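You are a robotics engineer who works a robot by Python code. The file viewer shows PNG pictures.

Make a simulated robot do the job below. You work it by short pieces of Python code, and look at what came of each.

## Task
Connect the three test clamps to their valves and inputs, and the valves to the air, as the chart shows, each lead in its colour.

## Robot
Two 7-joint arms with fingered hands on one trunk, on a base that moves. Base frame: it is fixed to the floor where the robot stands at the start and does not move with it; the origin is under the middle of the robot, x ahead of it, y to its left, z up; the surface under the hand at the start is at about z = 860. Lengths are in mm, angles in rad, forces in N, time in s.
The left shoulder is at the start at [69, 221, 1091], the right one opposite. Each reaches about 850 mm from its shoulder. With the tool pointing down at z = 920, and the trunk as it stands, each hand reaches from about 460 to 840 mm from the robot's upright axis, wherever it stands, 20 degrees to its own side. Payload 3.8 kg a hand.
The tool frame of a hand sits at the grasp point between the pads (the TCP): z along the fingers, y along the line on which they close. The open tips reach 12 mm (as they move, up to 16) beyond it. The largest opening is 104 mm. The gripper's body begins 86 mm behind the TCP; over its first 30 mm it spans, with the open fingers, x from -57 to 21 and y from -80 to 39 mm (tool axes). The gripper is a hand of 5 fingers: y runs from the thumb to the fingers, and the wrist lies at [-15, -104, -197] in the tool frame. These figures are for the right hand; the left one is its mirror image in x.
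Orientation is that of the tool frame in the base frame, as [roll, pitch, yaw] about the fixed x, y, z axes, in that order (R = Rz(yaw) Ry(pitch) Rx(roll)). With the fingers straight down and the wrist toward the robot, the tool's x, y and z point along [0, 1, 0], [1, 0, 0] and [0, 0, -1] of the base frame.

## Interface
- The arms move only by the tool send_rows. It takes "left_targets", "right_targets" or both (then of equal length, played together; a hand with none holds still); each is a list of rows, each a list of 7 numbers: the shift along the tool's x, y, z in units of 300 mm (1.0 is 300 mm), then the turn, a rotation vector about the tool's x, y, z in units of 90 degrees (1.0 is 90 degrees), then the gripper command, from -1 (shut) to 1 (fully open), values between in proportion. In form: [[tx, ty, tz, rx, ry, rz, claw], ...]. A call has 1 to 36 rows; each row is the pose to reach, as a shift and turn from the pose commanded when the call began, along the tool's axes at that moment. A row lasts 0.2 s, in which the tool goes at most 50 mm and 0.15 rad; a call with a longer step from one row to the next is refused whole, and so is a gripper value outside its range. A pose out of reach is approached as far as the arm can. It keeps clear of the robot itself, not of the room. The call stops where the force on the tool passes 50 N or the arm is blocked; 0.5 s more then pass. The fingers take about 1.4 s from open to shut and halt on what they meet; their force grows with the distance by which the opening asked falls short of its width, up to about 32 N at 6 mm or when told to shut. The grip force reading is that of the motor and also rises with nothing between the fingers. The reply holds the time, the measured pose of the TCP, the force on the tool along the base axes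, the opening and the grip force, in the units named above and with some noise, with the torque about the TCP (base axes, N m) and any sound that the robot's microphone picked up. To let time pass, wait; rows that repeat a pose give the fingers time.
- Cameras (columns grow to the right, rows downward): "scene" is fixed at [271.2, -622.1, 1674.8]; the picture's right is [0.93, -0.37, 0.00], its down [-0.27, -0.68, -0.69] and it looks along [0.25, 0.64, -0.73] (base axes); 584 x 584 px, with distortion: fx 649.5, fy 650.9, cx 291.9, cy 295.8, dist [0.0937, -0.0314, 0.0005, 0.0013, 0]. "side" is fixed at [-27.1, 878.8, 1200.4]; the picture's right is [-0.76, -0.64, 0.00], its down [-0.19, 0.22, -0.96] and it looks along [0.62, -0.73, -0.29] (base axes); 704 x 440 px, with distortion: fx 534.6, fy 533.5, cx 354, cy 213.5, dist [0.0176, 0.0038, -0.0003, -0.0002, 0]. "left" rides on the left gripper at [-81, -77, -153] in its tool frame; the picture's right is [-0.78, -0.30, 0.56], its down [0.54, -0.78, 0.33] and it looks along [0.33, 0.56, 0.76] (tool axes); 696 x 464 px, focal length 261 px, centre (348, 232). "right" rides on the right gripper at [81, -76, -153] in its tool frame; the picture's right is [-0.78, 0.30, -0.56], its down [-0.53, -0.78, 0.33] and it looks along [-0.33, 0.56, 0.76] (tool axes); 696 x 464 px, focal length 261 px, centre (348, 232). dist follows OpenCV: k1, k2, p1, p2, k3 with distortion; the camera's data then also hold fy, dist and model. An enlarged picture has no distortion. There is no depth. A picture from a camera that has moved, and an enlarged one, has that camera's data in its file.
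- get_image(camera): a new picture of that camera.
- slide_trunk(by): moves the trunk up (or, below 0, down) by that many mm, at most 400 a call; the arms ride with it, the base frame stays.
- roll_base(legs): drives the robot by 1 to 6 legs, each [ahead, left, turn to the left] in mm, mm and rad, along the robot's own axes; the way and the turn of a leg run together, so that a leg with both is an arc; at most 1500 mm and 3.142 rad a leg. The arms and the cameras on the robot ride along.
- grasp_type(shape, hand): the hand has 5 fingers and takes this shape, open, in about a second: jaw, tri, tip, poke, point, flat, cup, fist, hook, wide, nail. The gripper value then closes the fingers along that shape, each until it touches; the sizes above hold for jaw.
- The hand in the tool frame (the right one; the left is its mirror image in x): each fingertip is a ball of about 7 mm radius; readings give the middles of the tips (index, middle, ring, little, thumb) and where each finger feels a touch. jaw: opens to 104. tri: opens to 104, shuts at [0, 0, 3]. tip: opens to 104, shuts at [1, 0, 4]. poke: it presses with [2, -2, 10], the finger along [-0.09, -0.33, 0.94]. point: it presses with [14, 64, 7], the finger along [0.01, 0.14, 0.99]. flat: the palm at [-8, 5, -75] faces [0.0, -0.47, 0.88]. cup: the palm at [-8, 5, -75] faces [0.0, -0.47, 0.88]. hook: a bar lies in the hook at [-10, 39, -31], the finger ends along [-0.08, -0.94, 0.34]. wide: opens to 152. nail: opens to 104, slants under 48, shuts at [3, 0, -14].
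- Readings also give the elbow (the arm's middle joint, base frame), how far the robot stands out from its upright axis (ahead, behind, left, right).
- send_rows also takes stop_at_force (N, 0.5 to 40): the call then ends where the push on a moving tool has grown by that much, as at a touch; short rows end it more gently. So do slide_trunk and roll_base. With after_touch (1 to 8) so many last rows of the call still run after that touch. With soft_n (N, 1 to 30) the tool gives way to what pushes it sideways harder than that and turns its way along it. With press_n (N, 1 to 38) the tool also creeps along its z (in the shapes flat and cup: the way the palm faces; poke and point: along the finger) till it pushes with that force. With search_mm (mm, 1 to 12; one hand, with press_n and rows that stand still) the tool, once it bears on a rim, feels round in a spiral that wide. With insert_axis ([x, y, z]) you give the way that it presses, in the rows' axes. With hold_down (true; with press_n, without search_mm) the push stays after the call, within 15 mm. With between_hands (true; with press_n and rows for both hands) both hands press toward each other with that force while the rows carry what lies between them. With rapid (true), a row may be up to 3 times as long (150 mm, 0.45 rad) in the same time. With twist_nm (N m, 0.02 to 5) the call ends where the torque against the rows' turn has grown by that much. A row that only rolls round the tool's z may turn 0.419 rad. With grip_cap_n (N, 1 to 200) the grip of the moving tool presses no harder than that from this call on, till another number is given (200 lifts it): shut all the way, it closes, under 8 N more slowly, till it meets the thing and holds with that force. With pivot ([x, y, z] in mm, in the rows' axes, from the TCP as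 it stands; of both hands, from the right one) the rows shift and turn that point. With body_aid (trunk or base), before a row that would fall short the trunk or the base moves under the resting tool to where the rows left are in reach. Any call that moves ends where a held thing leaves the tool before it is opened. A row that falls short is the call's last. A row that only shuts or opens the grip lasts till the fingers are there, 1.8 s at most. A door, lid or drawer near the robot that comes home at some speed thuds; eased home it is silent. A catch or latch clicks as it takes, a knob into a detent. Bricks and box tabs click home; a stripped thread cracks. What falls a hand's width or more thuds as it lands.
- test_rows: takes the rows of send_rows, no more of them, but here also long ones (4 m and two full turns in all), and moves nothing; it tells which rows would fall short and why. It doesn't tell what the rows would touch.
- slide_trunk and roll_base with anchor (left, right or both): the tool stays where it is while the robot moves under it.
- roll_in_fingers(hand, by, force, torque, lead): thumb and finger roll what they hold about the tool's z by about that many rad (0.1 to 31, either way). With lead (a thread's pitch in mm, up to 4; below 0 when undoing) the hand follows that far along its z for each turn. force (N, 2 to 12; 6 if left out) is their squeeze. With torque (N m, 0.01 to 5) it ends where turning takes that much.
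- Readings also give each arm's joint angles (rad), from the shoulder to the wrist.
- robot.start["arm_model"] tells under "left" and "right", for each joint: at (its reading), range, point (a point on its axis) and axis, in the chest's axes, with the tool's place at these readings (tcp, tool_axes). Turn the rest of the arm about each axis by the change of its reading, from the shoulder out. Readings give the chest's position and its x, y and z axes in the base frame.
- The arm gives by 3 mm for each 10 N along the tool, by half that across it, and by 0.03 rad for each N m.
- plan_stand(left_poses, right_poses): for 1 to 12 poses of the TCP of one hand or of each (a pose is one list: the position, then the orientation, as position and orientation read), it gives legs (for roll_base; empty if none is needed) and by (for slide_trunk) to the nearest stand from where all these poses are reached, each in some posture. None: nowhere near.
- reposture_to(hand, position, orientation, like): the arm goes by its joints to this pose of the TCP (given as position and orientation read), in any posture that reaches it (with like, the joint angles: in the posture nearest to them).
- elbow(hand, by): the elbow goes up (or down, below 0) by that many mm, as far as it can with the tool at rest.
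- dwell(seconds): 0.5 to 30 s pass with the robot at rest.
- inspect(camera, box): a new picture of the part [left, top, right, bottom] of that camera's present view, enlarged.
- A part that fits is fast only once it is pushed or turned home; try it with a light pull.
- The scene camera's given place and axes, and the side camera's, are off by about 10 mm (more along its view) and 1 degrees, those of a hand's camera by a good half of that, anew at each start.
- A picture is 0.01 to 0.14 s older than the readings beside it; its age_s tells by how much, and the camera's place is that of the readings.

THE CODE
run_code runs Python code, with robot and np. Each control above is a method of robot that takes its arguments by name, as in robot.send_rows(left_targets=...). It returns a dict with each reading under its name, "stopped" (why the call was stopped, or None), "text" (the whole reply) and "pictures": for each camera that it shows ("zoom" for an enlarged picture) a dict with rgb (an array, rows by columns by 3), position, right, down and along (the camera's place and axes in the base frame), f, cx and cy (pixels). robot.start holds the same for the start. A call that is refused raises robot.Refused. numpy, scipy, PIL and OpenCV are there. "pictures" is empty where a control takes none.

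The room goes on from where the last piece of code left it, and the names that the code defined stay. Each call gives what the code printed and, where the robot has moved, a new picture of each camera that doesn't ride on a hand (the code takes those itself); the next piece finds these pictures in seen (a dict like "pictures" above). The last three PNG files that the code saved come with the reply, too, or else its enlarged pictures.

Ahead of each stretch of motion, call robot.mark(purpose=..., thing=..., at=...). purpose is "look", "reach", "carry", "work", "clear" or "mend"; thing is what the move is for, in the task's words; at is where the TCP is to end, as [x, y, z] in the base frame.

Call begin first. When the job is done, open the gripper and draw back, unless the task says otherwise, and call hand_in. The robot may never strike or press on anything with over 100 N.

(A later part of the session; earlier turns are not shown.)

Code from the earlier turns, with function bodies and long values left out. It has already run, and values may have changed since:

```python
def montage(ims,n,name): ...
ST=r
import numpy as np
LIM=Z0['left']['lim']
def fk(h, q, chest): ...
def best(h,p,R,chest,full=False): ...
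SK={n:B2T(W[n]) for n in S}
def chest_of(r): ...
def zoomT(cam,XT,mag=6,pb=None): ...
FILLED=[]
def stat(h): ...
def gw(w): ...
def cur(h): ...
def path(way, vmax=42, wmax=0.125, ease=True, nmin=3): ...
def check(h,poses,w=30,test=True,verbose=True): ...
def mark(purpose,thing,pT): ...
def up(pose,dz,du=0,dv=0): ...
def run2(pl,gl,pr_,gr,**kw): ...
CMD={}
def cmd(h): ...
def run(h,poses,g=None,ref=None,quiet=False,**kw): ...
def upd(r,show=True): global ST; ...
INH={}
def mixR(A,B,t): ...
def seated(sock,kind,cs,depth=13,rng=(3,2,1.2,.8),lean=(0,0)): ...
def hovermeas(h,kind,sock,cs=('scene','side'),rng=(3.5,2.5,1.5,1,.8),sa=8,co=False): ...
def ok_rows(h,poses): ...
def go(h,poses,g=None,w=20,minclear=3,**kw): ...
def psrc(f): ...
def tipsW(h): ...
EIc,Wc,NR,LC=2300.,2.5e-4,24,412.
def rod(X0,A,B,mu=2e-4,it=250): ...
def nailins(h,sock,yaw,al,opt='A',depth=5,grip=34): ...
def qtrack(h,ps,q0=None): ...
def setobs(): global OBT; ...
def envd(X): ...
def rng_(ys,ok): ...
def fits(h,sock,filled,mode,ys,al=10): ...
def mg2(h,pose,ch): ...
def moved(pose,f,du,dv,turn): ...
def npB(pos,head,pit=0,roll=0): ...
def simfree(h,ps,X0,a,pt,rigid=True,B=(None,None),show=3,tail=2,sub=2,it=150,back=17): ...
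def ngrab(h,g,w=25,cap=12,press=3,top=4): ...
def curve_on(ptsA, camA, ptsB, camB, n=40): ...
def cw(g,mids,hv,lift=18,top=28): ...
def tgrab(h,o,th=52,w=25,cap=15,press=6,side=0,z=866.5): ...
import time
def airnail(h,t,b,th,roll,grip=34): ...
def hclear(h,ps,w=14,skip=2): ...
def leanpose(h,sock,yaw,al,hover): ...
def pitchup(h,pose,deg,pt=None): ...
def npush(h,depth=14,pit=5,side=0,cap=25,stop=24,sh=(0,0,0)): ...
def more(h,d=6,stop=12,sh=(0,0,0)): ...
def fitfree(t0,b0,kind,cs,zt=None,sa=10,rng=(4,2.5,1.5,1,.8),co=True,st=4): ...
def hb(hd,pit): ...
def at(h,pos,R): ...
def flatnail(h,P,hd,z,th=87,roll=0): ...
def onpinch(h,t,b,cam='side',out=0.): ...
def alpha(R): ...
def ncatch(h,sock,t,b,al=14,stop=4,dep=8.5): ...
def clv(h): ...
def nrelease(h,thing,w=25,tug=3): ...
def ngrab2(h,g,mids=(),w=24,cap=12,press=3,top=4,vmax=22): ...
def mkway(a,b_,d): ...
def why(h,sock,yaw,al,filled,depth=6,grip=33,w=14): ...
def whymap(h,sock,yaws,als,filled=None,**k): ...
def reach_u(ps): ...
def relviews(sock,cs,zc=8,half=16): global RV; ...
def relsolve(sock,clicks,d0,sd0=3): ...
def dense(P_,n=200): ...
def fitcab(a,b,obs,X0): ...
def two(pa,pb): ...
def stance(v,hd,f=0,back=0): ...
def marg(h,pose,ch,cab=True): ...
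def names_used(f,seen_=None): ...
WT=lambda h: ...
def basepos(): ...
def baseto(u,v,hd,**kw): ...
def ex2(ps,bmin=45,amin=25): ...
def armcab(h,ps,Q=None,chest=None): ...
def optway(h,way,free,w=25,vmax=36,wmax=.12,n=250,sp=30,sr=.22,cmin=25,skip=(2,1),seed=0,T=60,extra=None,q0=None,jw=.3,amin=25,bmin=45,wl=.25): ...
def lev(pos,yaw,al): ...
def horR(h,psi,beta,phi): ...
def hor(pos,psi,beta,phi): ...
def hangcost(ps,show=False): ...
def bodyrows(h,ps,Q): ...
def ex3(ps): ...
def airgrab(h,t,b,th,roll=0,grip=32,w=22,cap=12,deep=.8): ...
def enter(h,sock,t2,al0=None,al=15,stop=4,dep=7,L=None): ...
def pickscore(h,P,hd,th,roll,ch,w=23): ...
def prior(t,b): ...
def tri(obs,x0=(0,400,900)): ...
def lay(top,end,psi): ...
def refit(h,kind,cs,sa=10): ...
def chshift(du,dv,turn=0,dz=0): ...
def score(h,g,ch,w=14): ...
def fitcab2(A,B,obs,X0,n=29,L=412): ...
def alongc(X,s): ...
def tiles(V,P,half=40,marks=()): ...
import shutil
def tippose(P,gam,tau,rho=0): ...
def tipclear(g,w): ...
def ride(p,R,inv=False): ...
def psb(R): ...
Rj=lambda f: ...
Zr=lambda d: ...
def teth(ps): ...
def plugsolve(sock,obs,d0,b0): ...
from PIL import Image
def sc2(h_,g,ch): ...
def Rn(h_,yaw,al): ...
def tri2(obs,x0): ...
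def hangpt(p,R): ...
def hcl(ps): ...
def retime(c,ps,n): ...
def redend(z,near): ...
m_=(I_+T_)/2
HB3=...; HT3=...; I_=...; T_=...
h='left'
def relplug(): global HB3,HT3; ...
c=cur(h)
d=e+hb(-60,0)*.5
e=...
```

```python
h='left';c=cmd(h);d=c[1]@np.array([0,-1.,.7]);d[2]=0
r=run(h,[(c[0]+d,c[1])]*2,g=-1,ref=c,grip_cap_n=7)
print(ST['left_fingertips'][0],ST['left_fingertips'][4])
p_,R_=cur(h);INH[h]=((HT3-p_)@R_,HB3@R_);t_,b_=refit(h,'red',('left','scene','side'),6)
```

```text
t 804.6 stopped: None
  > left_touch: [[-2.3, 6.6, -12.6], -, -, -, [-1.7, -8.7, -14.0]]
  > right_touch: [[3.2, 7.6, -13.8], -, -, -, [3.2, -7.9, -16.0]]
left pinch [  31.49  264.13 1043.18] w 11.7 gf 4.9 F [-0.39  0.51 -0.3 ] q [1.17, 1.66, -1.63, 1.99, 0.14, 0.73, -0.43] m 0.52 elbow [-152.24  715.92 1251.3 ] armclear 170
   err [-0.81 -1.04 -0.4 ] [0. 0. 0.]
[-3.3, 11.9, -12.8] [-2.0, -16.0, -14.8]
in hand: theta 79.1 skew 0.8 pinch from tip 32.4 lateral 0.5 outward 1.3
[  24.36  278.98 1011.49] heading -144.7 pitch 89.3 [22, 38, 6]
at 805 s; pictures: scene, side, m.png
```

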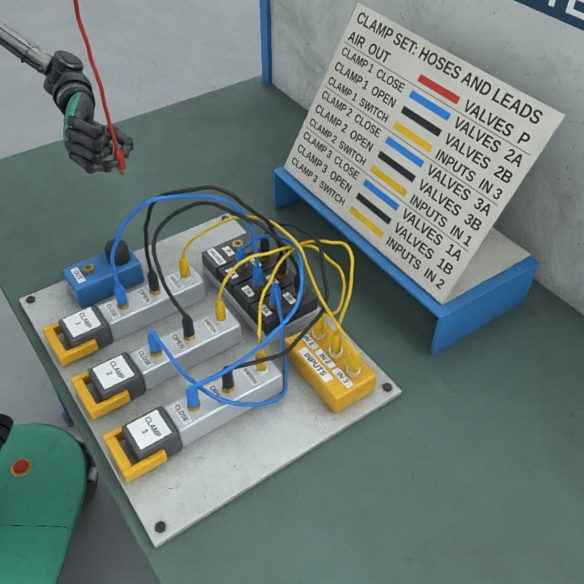

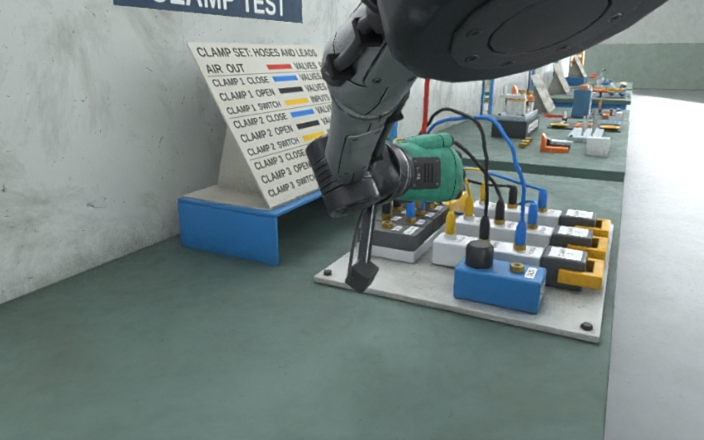

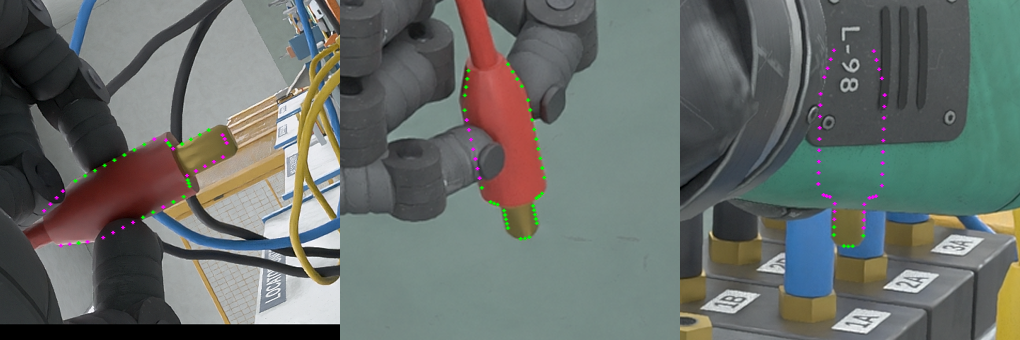

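```python
t_,b_=refit('right','red',('right',),8)
zz=zoomT('right',t_-b_*20,4);Image.fromarray(zz['rgb']).save('a.png')
whymap('right','OUT',(-20,-10,0,10),(0,4,8,12));whymap('left','P',(-70,-60,-55),(8,11,14))
for y in(-65,-60,-55):print(y,[score('left',nailins('left','P',y,a),chest_of(ST)) for a in(11,14,17)])
for y in(-15,-5,5):print(y,[score('right',nailins('right','OUT',y,a),chest_of(ST)) for a in(2,8,14)])
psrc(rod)
```

```text
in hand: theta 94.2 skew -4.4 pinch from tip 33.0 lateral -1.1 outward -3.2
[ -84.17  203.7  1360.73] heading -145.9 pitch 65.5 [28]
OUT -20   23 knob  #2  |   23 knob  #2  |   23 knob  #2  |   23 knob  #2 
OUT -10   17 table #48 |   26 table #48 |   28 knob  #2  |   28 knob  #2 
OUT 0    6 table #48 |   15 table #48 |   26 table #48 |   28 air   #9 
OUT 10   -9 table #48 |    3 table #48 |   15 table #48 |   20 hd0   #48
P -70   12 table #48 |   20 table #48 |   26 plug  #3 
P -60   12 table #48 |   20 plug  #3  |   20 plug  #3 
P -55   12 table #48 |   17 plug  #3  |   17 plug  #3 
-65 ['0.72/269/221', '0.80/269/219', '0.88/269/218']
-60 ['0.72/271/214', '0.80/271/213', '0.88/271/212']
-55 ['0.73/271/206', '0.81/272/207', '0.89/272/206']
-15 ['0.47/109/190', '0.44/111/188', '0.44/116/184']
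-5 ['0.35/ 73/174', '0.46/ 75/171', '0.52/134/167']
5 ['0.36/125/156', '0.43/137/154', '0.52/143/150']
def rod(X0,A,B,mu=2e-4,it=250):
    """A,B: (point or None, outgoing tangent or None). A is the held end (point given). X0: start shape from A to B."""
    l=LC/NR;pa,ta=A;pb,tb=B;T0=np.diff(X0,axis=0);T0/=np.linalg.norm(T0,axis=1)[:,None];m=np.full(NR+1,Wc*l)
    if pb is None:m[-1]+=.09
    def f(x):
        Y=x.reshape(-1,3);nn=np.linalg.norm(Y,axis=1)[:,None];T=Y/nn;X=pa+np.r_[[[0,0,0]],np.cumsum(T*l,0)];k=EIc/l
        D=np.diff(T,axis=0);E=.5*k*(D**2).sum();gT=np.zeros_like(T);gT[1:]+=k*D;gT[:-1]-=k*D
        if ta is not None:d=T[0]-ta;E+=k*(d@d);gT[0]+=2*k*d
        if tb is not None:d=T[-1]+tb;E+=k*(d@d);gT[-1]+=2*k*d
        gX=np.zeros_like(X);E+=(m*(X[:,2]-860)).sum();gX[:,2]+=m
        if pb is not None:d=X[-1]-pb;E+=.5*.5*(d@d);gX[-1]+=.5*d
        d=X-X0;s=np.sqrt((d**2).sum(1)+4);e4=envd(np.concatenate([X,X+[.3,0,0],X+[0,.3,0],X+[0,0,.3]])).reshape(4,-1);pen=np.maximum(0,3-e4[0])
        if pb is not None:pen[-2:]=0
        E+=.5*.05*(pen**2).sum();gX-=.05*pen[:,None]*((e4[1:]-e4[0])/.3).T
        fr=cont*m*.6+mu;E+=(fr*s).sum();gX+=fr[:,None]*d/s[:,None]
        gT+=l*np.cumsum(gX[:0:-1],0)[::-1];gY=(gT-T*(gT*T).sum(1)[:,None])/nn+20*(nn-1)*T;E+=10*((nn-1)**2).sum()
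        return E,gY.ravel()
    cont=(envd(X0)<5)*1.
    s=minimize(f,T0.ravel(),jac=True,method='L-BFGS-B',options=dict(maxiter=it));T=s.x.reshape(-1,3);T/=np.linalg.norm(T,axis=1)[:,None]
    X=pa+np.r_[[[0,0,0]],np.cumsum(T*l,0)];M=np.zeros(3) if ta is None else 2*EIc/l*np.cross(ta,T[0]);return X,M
at 805 s; pictures: m.png, a.png
```

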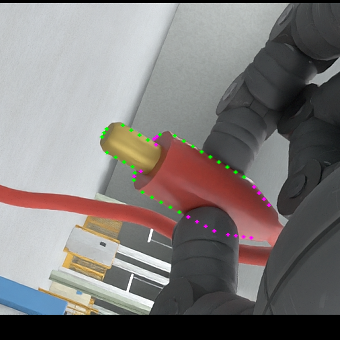

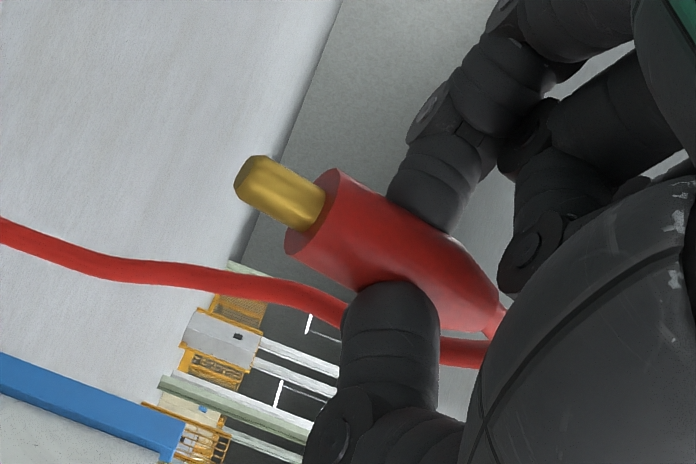

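```python
for y in(-80,-75,-70,-65,-60):
    g=nailins('left','P',y,14);print(y,hclear('left',[up(g,20),g,up(g,-10)],12).round(),score('left',up(g,-10),chest_of(ST)))
h='left';c=cur(h);eL=leanpose(h,'P',-68,12,13);zt=eL[1][:,2]
wayL=[c,(eL[0]-zt*110+[0,0,35],mixR(c[1],eL[1],.6)),(eL[0]-zt*35+[0,0,14],eL[1]),eL]
pL=retime(c,path(wayL,vmax=12,nmin=4),20);print(hclear(h,pL,12).round());o=check(h,pL,12)
h='right';c=cur(h);eR=leanpose(h,'OUT',-14,2,15)
wayR=[c,(c[0]*.5+eR[0]*.5+[-15,-10,0],mixR(c[1],eR[1],.5)),up(eR,60),eR]
pR=retime(c,path(wayR,vmax=12,nmin=4),22);print(hclear(h,pR,12).round(),armcab(h,pR).min());o=check(h,pR,12);Q=qtrack(h,pR);print(np.minimum(Q-LIM[:,0],LIM[:,1]-Q).min(1).round(2))
def ends(h_,P_):
    t,a=INH[h_];return P_[0]+P_[1]@(t-a*50),-(P_[1]@a)
A_=ends('right',cur('right'));B_=ends('left',cur('left'))
X=dense(np.array([A_[0],A_[0]+A_[1]*25,A_[0]+[60,40,15],B_[0]+[-10,-5,200],B_[0]]),NR+1);X,M=rod(X,A_,B_)
for i in range(22):
    A_=ends('right',pR[i]);B_=ends('left',pL[min(i,19)]);X,M=rod(X,A_,B_)
    if i%3==0:print(i,'chord %.0f'%np.linalg.norm(A_[0]-B_[0]),X[NR//4].round(),X[NR//2].round(),X[3*NR//4].round(),'M',M.round(1),'cab %.0f'%OBT.query(X)[0].min())
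```

```text
-80 [35. 23. 14.] 0.27/224/209
-75 [32. 23. 14.] 0.63/235/217
-70 [29. 23. 14.] 0.70/264/220
-65 [27. 23. 14.] 0.70/268/219
-60 [24. 20. 14.] 0.71/270/212
[104. 103. 103. 102. 101. 101. 101. 100. 101.  96.  84.  70.  59.  51.  45.  41.  37.  32.  29.  28.]
20 rows; min: hand 42@19, plugs 26@19, arm 98@19, other 274@19, body 212@19, joint% 52@0 table  jump 1.00 qend [0.83, 0.71, -0.83, 1.0, -0.66, 1.07, 0.02]
   test: every row is in reach
[289. 287. 282. 273. 259. 242. 220. 197. 171. 145. 121. 100.  82.  69.  62.  51.  42.  39.  39.  33.  30.  29.] 181.63159138791525
22 rows; min: hand 29@21, plugs 55@21, arm 63@21, other 54@15, body 34@21, joint% 10@14 table  jump 0.31 qend [0.14, 0.32, -0.91, 1.94, -2.53, 0.21, 1.26]
   test: every row is in reach
[0.72 0.73 0.75 0.77 0.73 0.65 0.57 0.49 0.42 0.36 0.32 0.3  0.3  0.15 0.1  0.1  0.18 0.22 0.26 0.3  0.32 0.33]
0 chord 362 [  -6.  257. 1368.] [  10.  268. 1267.] [  20.  275. 1165.] M [-21.4  31.4   0.1] cab 187
3 chord 345 [  -1.  254. 1365.] [  25.  267. 1267.] [  35.  269. 1164.] M [-14.8  24.9  -0.5] cab 179
6 chord 309 [  -0.  237. 1345.] [  55.  251. 1262.] [  69.  249. 1160.] M [-6.4 16.5 -1.1] cab 158
9 chord 271 [ -15.  212. 1290.] [  72.  214. 1244.] [ 104.  205. 1147.] M [-1.1 10.1 -1.1] cab 128
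12 chord 245 [ -31.  196. 1212.] [  66.  177. 1205.] [ 118.  157. 1121.] M [ 1.   6.1 -0.7] cab 93
15 chord 240 [ -42.  192. 1139.] [  49.  160. 1162.] [ 120.  129. 1099.] M [ 1.5  4.2 -0.4] cab 69
18 chord 244 [ -47.  192. 1095.] [  38.  158. 1135.] [ 117.  120. 1087.] M [ 1.4  3.3 -0.3] cab 56
21 chord 244 [ -49.  192. 1084.] [  34.  159. 1128.] [ 115.  121. 1086.] M [ 1.3  2.9 -0.3] cab 55
at 805 s; pictures: scene, side
```

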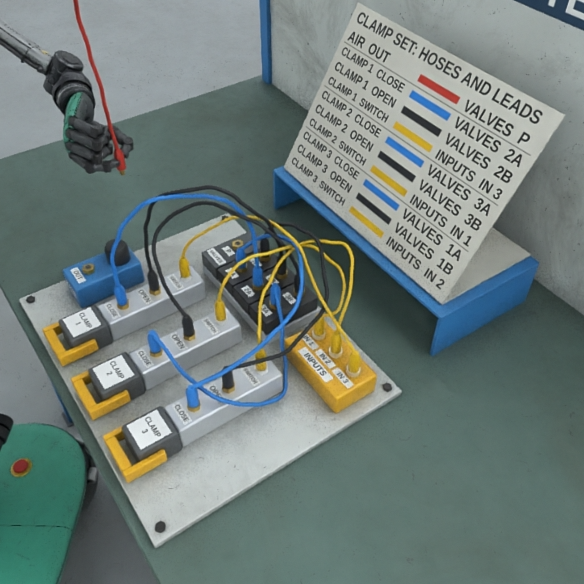

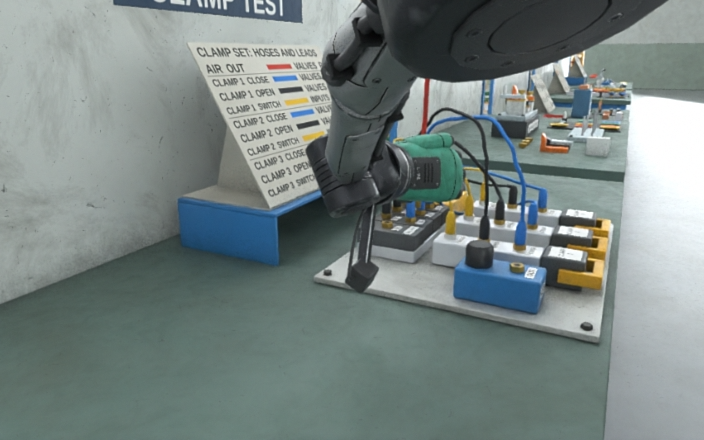

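```python
h='right';c=cur(h)
for y,a in((-14,2),(-8,4),(-2,6),(4,8),(-2,10),(8,11)):
    eR=leanpose(h,'OUT',y,a,15);wayR=[c,(c[0]*.5+eR[0]*.5+[5,-10,0],mixR(c[1],eR[1],.35)),up(eR,60),eR]
    pR=retime(c,path(wayR,vmax=12,nmin=4),22)+[up(eR,-15),up(eR,-30)];Q=qtrack(h,pR);m=np.minimum(Q-LIM[:,0],LIM[:,1]-Q).min(1);o=check(h,pR,12,test=False,verbose=False)
    print(y,a,'jm %.2f end %.2f'%(m.min(),m[-1]),'body %.0f'%o[:,4].min(),'clear %.0f'%hclear(h,pR[-1:],12)[0],Q[-1].round(2),'q6 min %.2f'%Q[:,5].min(),ok_rows(h,pR))
print(LIM)
eR=leanpose(h,'OUT',-8,4,15);q,s=best(h,*eR,chest_of(ST),True)
for i in np.flatnonzero(s>.1)[::2]:print(q[i].round(2),round(s[i],2),fk(h,q[i],chest_of(ST))['E'].round())
```

```text
-14 2 jm 0.15 end 0.50 body 29 clear 13 [ 0.15  0.33 -0.95  1.86 -2.36  0.12  1.09] q6 min 0.12 (True, 'every row is in reach')
-8 4 jm 0.26 end 0.33 body 79 clear 12 [ 0.39  0.46 -1.15  1.85 -2.54  0.06  1.51] q6 min 0.06 (True, 'every row is in reach')
-2 6 jm 0.43 end 0.69 body 119 clear 9 [ 0.68  0.54 -1.4   1.83 -1.95 -0.04  1.16] q6 min -0.04 (True, 'every row is in reach')
4 8 jm 0.48 end 0.72 body 139 clear 7 [ 1.12  0.53 -1.83  1.79 -1.86 -0.26  1.39] q6 min -0.26 (True, 'every row is in reach')
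-2 10 jm 0.44 end 0.67 body 119 clear 13 [ 0.63  0.52 -1.32  1.84 -2.18  0.08  1.41] q6 min 0.08 (True, 'every row is in reach')
8 11 jm 0.52 end 0.75 body 138 clear 10 [ 0.61  0.5  -1.21  1.77 -1.23  0.33  0.45] q6 min 0.21 (True, 'every row is in reach')
[[-1.15  2.97]
 [-0.4   2.57]
 [-2.57  2.57]
 [ 0.03  2.51]
 [-2.86  2.86]
 [-2.01  2.01]
 [-3.    3.  ]]
[ 1.7   0.14 -2.46  1.93 -0.95 -1.01  1.06] 0.1 [-371.  -69. 1254.]
[ 1.62  0.23 -2.38  1.93 -0.99 -0.92  0.98] 0.19 [-388.  -87. 1232.]
[ 1.53  0.32 -2.28  1.93 -1.03 -0.83  0.91] 0.28 [-407. -100. 1208.]
[ 1.43  0.39 -2.18  1.93 -1.07 -0.73  0.83] 0.39 [-427. -109. 1183.]
[ 1.32  0.45 -2.06  1.93 -1.09 -0.64  0.75] 0.45 [-447. -114. 1158.]
[ 1.19  0.5  -1.93  1.93 -1.11 -0.54  0.66] 0.45 [-467. -114. 1132.]
[ 1.06  0.54 -1.79  1.93 -1.1  -0.44  0.56] 0.45 [-488. -109. 1106.]
[ 0.92  0.55 -1.65  1.93 -1.07 -0.35  0.43] 0.45 [-507. -100. 1081.]
[ 0.78  0.55 -1.51  1.93 -0.97 -0.25  0.23] 0.46 [-526.  -86. 1058.]
[ 0.64  0.54 -1.36  1.93 -0.73 -0.17 -0.11] 0.49 [-543.  -69. 1036.]
[ 0.51  0.51 -1.22  1.93 -0.14 -0.12 -0.79] 0.58 [-559.  -47. 1016.]
[ 0.38  0.46 -1.1   1.93  0.57 -0.15 -1.59] 0.54 [-572.  -23.  998.]
[ 0.27  0.4  -0.98  1.93  0.91 -0.22 -2.03] 0.48 [-584.    5.  984.]
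[ 0.17  0.32 -0.87  1.93  1.04 -0.31 -2.26] 0.46 [-592.   34.  972.]
[ 0.08  0.24 -0.77  1.93  1.09 -0.41 -2.4 ] 0.45 [-599.   66.  964.]
[-0.01  0.15 -0.69  1.93  1.11 -0.51 -2.51] 0.23 [-602.   98.  960.]
[ 1.66  0.19 -2.42  1.93  2.17  0.96 -2.12] 0.15 [-379.  -78. 1243.]
[ 1.58  0.27 -2.33  1.93  2.13  0.87 -2.2 ] 0.24 [-398.  -94. 1220.]
[ 1.48  0.35 -2.23  1.93  2.09  0.78 -2.27] 0.34 [-417. -105. 1196.]
[ 1.38  0.42 -2.12  1.93  2.06  0.69 -2.35] 0.45 [-437. -112. 1171.]
[ 1.26  0.48 -2.    1.93  2.04  0.59 -2.43] 0.45 [-457. -114. 1145.]
[ 1.13  0.52 -1.86  1.93  2.04  0.49 -2.53] 0.45 [-478. -112. 1119.]
[ 0.99  0.55 -1.72  1.93  2.05  0.4  -2.64] 0.36 [-498. -105. 1094.]
[ 0.85  0.56 -1.58  1.93  2.11  0.3  -2.8 ] 0.2 [-517.  -93. 1069.]
[ 0.38  0.46 -1.1   1.93 -2.57  0.15  1.55] 0.29 [-572.  -23.  998.]
[ 0.27  0.4  -0.98  1.93 -2.23  0.22  1.11] 0.48 [-584.    5.  984.]
[ 0.17  0.32 -0.87  1.93 -2.1   0.31  0.88] 0.46 [-592.   34.  972.]
[ 0.08  0.24 -0.77  1.93 -2.05  0.41  0.74] 0.45 [-599.   66.  964.]
[-0.01  0.15 -0.69  1.93 -2.03  0.51  0.63] 0.23 [-602.   98.  960.]
at 805 s; pictures: scene, side
```

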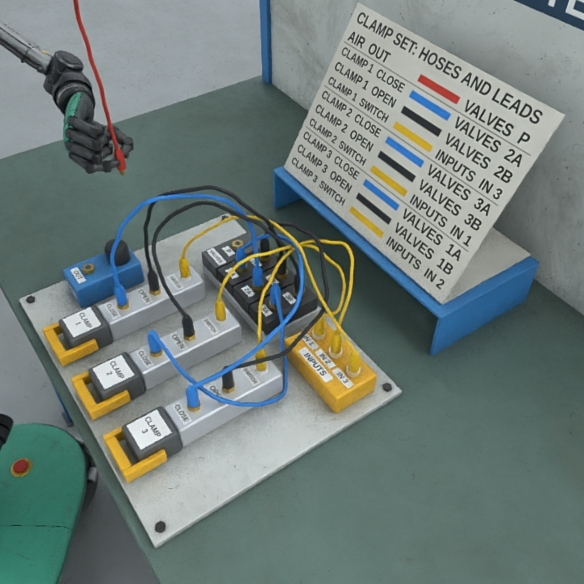

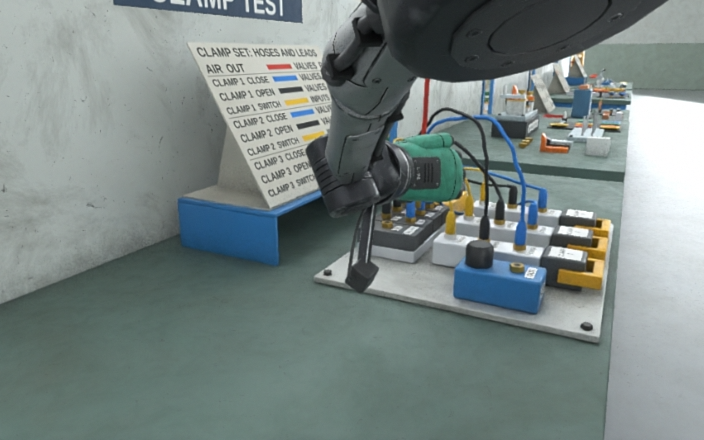

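```python
h='right';c=cur(h);eR=leanpose(h,'OUT',-4,6,17);wayR=[c,(c[0]*.5+eR[0]*.5+[5,-10,0],mixR(c[1],eR[1],.35)),up(eR,60),eR]
pR=retime(c,path(wayR,vmax=12,nmin=4),24);print(hclear(h,pR,12).min(),ok_rows(h,pR))
h='left';c=cur(h);eL=leanpose(h,'P',-68,12,13);zt=eL[1][:,2]
wayL=[c,(eL[0]-zt*110+[0,0,35],mixR(c[1],eL[1],.6)),(eL[0]-zt*35+[0,0,14],eL[1]),eL]
pL=[c]*3+retime(c,path(wayL,vmax=12,nmin=4),21)
print('chord',[round(np.linalg.norm(ends('right',a)[0]-ends('left',b)[0])) for a,b in zip(pR,pL)])
mark('carry','red lead to P and OUT',eL[0])
r=run2(pL,-1,pR,-1,grip_cap_n=22);CMD['left']=CMD['right']=None
```

```text
25.335411092832366 (True, 'every row is in reach')
chord [362, 359, 353, 344, 333, 319, 303, 285, 266, 248, 231, 218, 209, 206, 208, 212, 218, 223, 229, 234, 237, 240, 241, 242]
t 810.0 stopped: None
  > left_touch: [[-3.7, 8.1, -14.3], -, -, -, [-3.3, -9.0, -15.1]]
  > right_touch: [[3.8, 6.5, -13.7], -, -, -, [1.8, -7.6, -16.5]]
left pinch [146.79  90.18 969.53] w 8.6 gf 22.0 F [ 0.31  0.85 -0.5 ] q [1.23, 0.8, -1.63, 0.98, 0.04, 1.0, -0.29] m 0.94 elbow [ -51.   509.2 1164.2] armclear 99
   err [ 2.06 -1.02 -1.32] [-0.32 -0.08 -0.13]
right pinch [-64.47 196.   977.2 ] w 9.4 gf 22.1 F [-0.61  0.46  0.  ] q [0.57, 0.53, -1.23, 1.93, -2.46, 0.12, 1.62] m 0.40 elbow [-551.45  -59.19 1025.1 ] armclear 68
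   err [-1.28 -3.27  2.21] [-0.13  0.01  0.19]
at 810 s; pictures: scene, side
```

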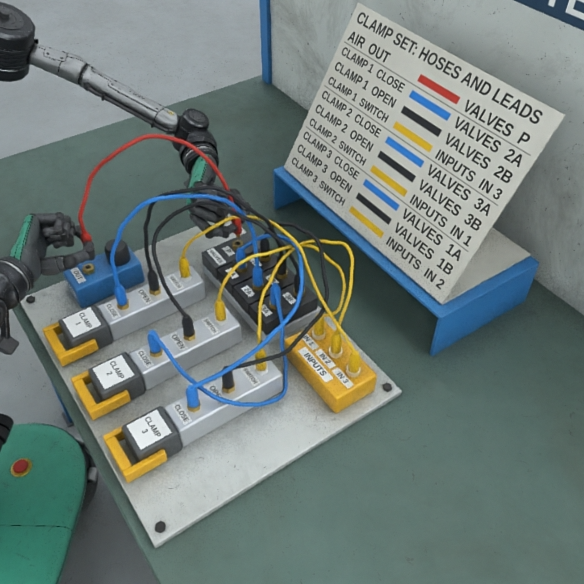

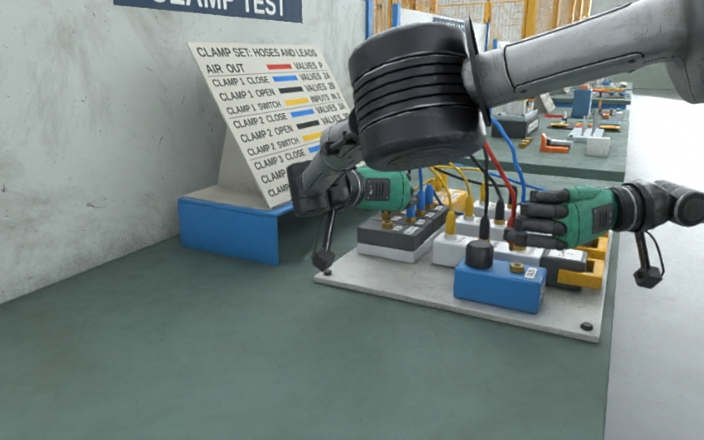

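```python
h='left';time.sleep(1.3)
t_,b_=hovermeas(h,'red','P',co=True)
relviews('P',('scene','side','left'),zc=10,half=18)
```

```text
in hand: theta 81.3 skew -5.2 pinch from tip 30.3 lateral 1.5 outward 1.4
tip-socket [ 2.36  1.39 12.78] lean [3.69 4.64] edges [33, 2, 24] sd [0.26 0.5  0.47 0.21 0.58] [array([-1.28,  1.34,  0.07])]
at 810 s; pictures: m.png, a.png
```

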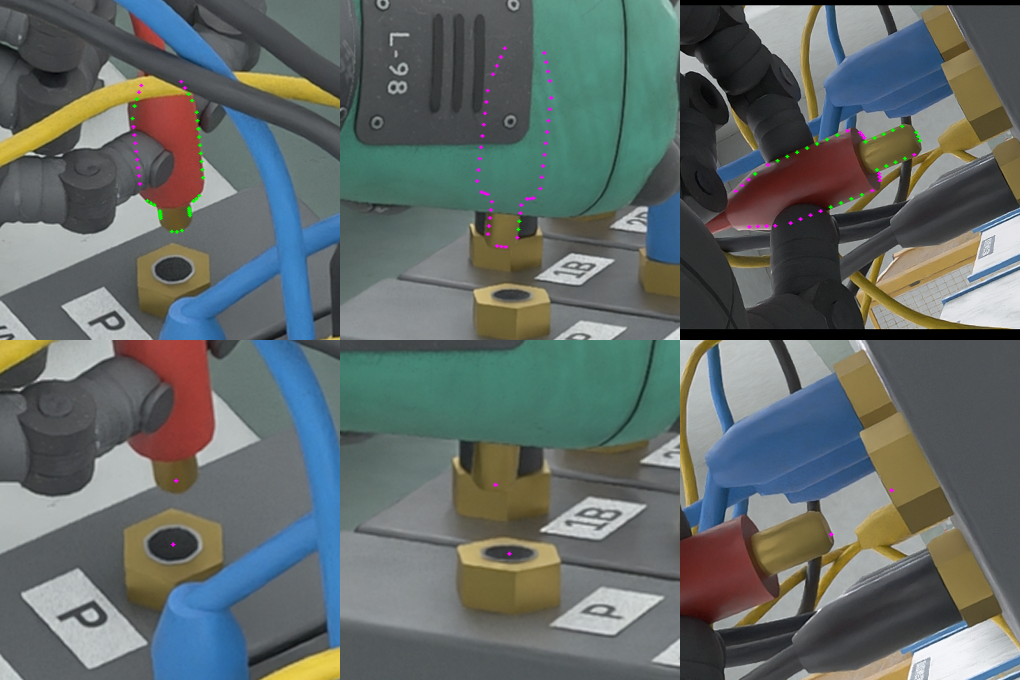

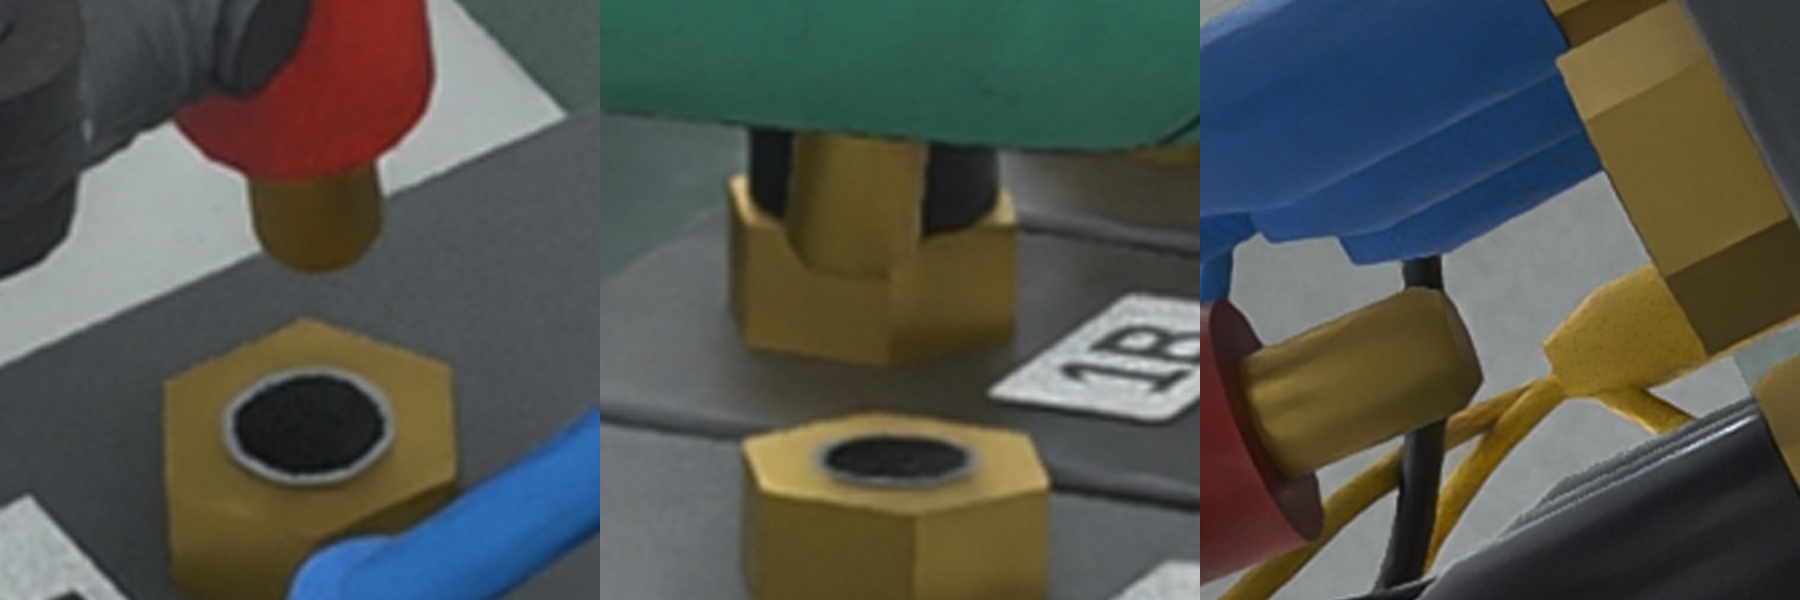

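```python
t2=relsolve('P',[((310,427),(318,243)),((300,458),(250,270)),((431,208),(260,331))],t_-SK['P'])
I_,T_=tipsW('left');m_=(I_+T_)/2;print(m_-t2,np.degrees((t2-m_)[:2]/np.linalg.norm(t2-m_)),np.degrees(b_[:2]))
```

```text
offset [ 2.45  2.01 12.09] sd [0.18 0.34 0.19] res [-0.4 -0.4  0.7 -0.3  1.   0.4  0.   0.2 -0.2]
[-1.32 -1.2  30.99] [2.44 2.21] [3.69 4.64]
at 810 s; pictures: none, as the robot has not moved
```

```python
h='left';mark('carry','red lead into valves P',SK['P']+[7,-15,22])
r=enter(h,'P',t2,al=13,stop=4.5)
relviews('P',('scene','side','left'),zc=10,half=18)
```

```text
L 31.0 lean now [2.4 2.2] at entry [2.4 2.2]
clear [26. 24. 23. 23. 23. 23. 23. 23. 22. 21. 20.]
t 812.4 stopped: None
  > left_touch: [[-3.7, 6.7, -13.9], -, -, -, [-3.4, -9.6, -15.0]]
  > right_touch: [[3.7, 6.9, -14.0], -, -, -, [2.8, -7.4, -16.0]]
left pinch [144.22  88.96 953.44] w 8.9 gf 21.8 F [ 1.02 -0.46  3.6 ] q [1.21, 0.77, -1.63, 0.94, 0.04, 1.01, -0.28] m 0.90 elbow [ -54.93  501.51 1158.7 ] armclear 86
   err [-1.44 -0.41  3.4 ] [-0.02  0.19 -0.09]
pinch over socket [-0.51 -0.51 28.22]
at 812 s; pictures: scene, side, a.png
```

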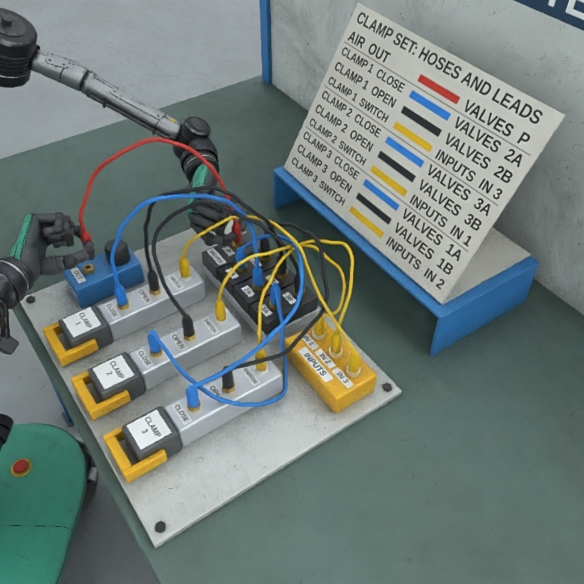

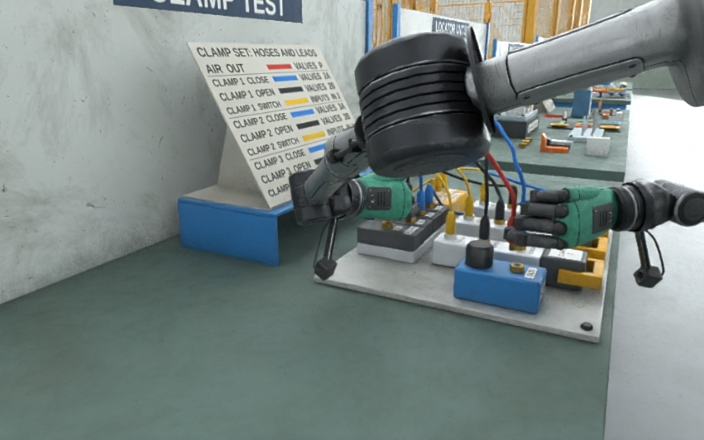

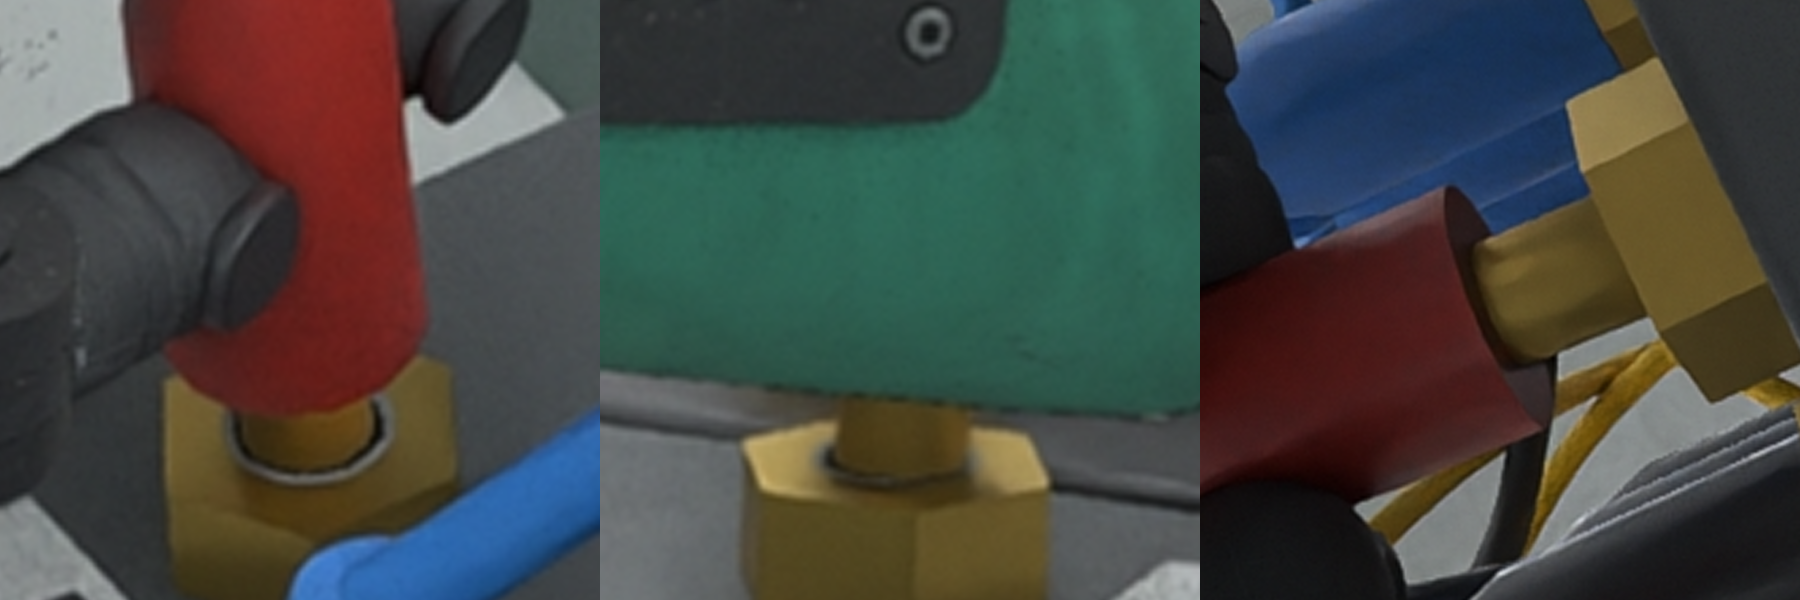

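```python
h='left';mark('work','red lead into valves P',cur(h)[0]-[0,0,11])
r=npush(h,16,4,side=2.5,stop=22,sh=(1.3,0,0))
I_,T_=tipsW(h);print((I_+T_)/2-SK['P'])
relviews('P',('scene','left'),zc=10,half=18)
```

```text
clear [8.14]
t 814.7 stopped: None
  > left_touch: [[-4.4, 7.7, -13.9], -, -, -, [-1.7, -8.8, -16.7]]
  > right_touch: [[3.7, 6.7, -15.0], -, -, -, [3.4, -8.4, -16.5]]
  > heard: snap
left pinch [145.98  88.79 942.19] w 9.6 gf 25.1 F [-2.45 -0.33 14.9 ] q [1.23, 0.74, -1.66, 0.88, 0.0, 1.02, -0.22] m 0.84 elbow [ -51.76  488.38 1161.  ] armclear 87
   err [-1.74 -1.36  6.01] [-0.05 -0.14 -0.14]
[-4.8, 9.8, -14.6] [-2.2, -12.9, -16.8]
[ 0.69  0.19 18.07]
at 815 s; pictures: scene, side, a.png
```

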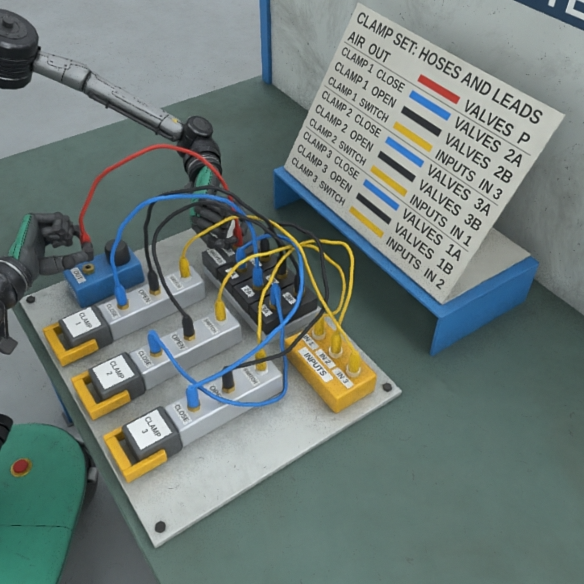

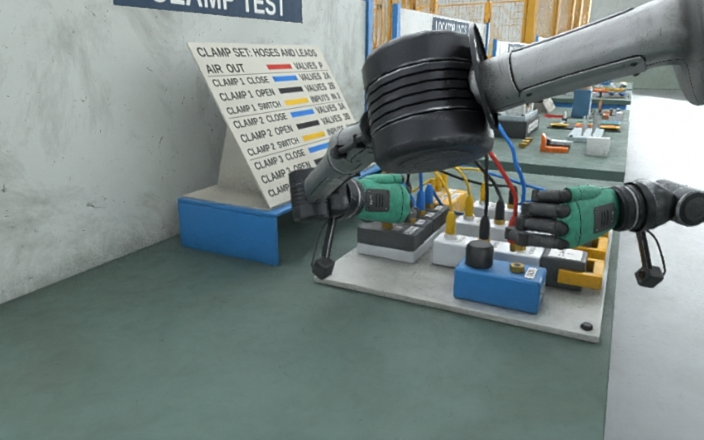

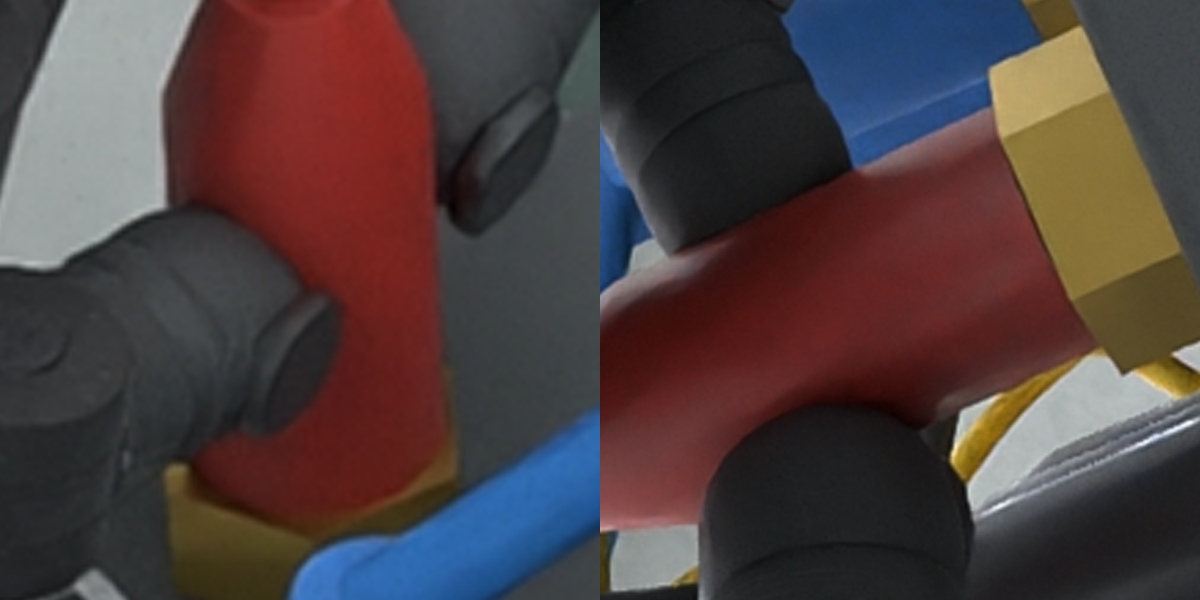

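```python
h='left';r=nrelease(h,'red lead in valves P',w=24,tug=2.5);FILLED.append('P')
c=cur(h);zt=c[1][:,2];eL=at(h,[70,330,1060],Rn('left',-72,18))
pL=path([c,(c[0]-zt*35,c[1]),(c[0]-zt*110+[0,0,25],c[1]),eL],vmax=26,nmin=3);print(hclear(h,pL,24).round())
mark('clear','red lead in valves P',eL[0])
r=go(h,pL,gw(26),w=24,ref=c,minclear=-3)
_,_,tl=seated('P','red',('scene','side','left'));montage(tl,len(tl),'b.png')
h='right';time.sleep(1.3);t_,b_=hovermeas(h,'red','OUT',cs=('scene','side','left'),co=True)
```

```text
t 816.7 stopped: None
  > left_mean force: [-0.61, 1.14, 0.45]
  > left_touch: [-, [8.9, 0.6, -23.9], -, -, -]
  > right_mean force: [-0.11, 0.02, -0.23]
  > right_touch: [[4.1, 6.5, -13.9], -, -, -, [3.6, -8.0, -15.7]]
left pinch [146.66  90.28 942.78] w 24.0 gf 0.1 F [ 0.23  1.8  -0.2 ] q [1.23, 0.75, -1.66, 0.91, -0.0, 1.0, -0.21] m 0.87 elbow [ -53.25  494.1  1161.2 ] armclear 90
   err [ 2.41  2.84 -7.91] [0.24 0.02 0.22]
[ -1.  15.  35.  54.  75.  85.  90. 100. 110. 124. 139. 145. 147.]
13 rows; min: hand 21@0, plugs -2@0, arm 91@0, other 115@6, body 243@0, joint% 85@12 valves  jump 1.05 qend [-0.09, 1.64, -0.26, 1.65, -0.07, 1.16, -0.14]
t 819.7 stopped: None
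  > right_touch: [[3.0, 6.2, -13.7], -, -, -, [3.0, -7.8, -15.4]]
left pinch [  74.06  313.48 1057.73] w 26.0 gf 0.1 F [-0.97 -0.18 -0.2 ] q [1.38, 1.6, -1.67, 1.66, -0.16, 1.16, -0.08] m 0.85 elbow [-140.4  701.6 1243. ] armclear 206
   err [-1.05  0.73  1.26] [-0.02 -0.19  0.41]
P depth 13.7 lean [-1.45 -0.91] edges [33, 31, 32] sd [0.12 0.2  0.18 0.33 0.46]
in hand: theta 85.4 skew -0.0 pinch from tip 32.5 lateral 0.6 outward 0.6
tip-socket [ 9.58  1.63 19.86] lean [-1.45 -0.05] edges [11, 16, 36, 27] sd [0.13 0.57 0.27 0.16 0.31] [array([0.74, 0.34, 1.5 ]), array([-1.23, -0.79,  0.3 ])]
at 820 s; pictures: scene, side, b.png, m.png
```

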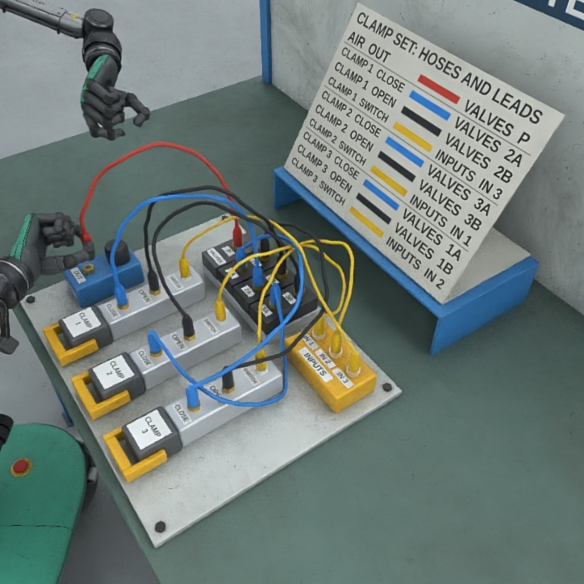

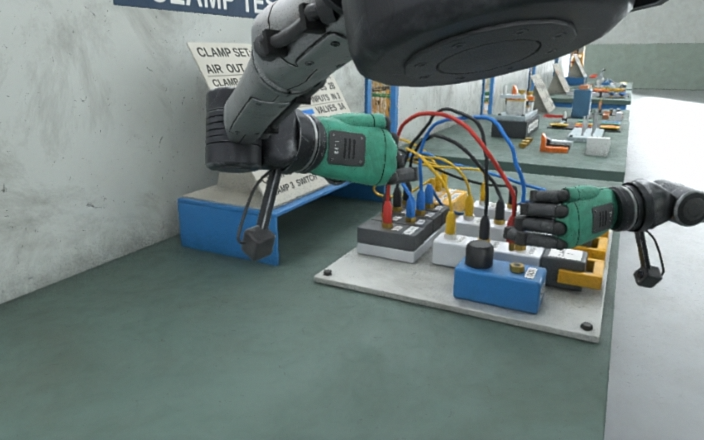

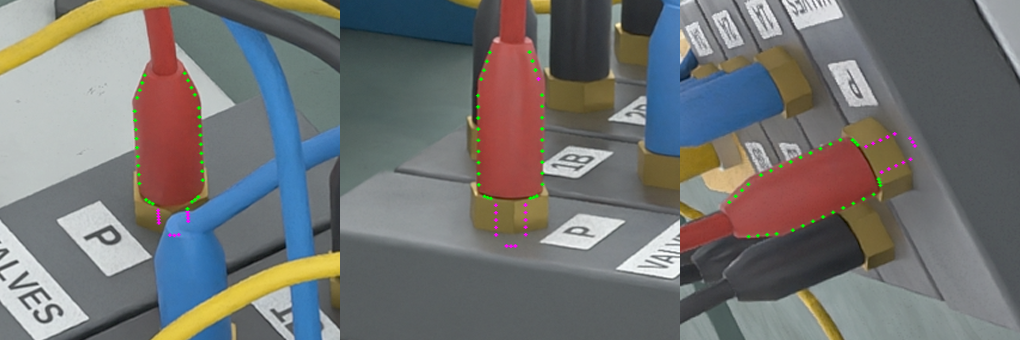

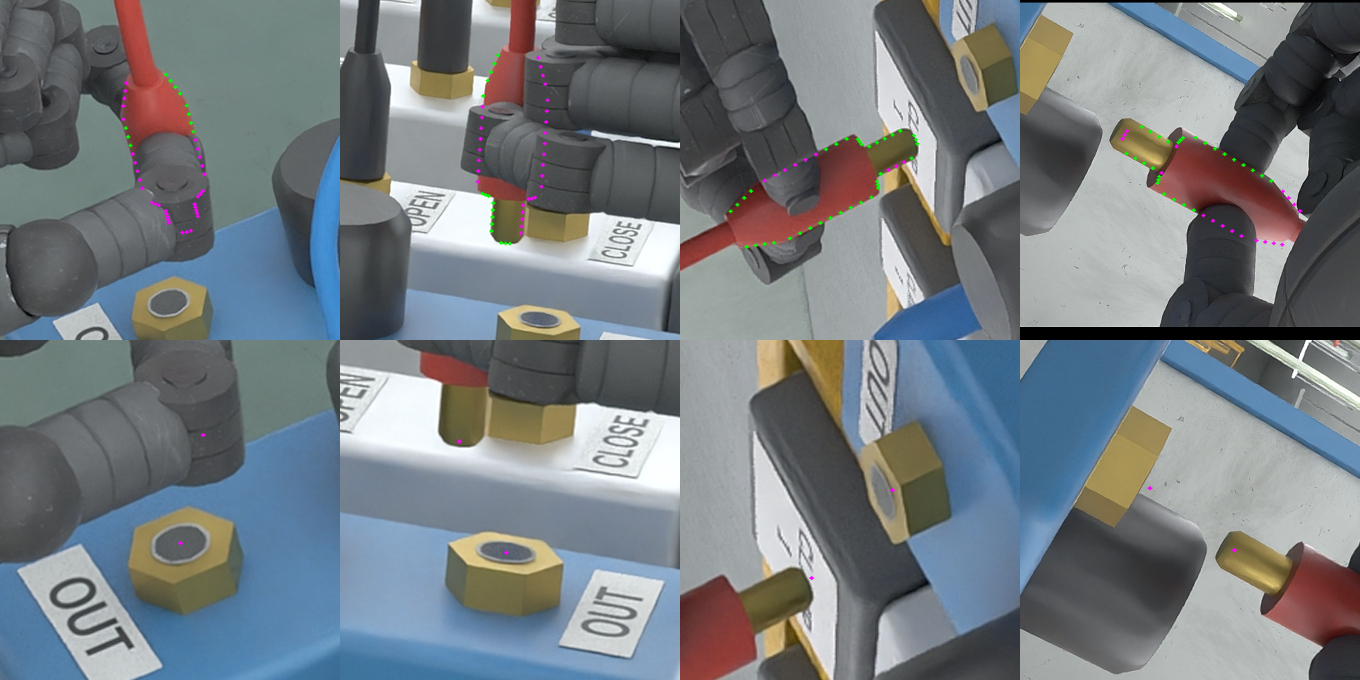

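```python
h='right';stat(h);print(cmd(h)[0],cur(h)[0])
relviews('OUT',('side','left','right'),zc=11,half=21)
```

```text
right pinch [-62.81 197.76 977.9 ] w 9.4 gf 22.6 F [ 0.18 -0.97  0.4 ] q [0.57, 0.53, -1.23, 1.93, -2.46, 0.12, 1.62] m 0.40 elbow [-554.59  -57.71 1023.8 ] armclear 69
[-66.58 198.01 978.3 ] [-66.58 198.01 978.3 ]
at 820 s; pictures: a.png
```

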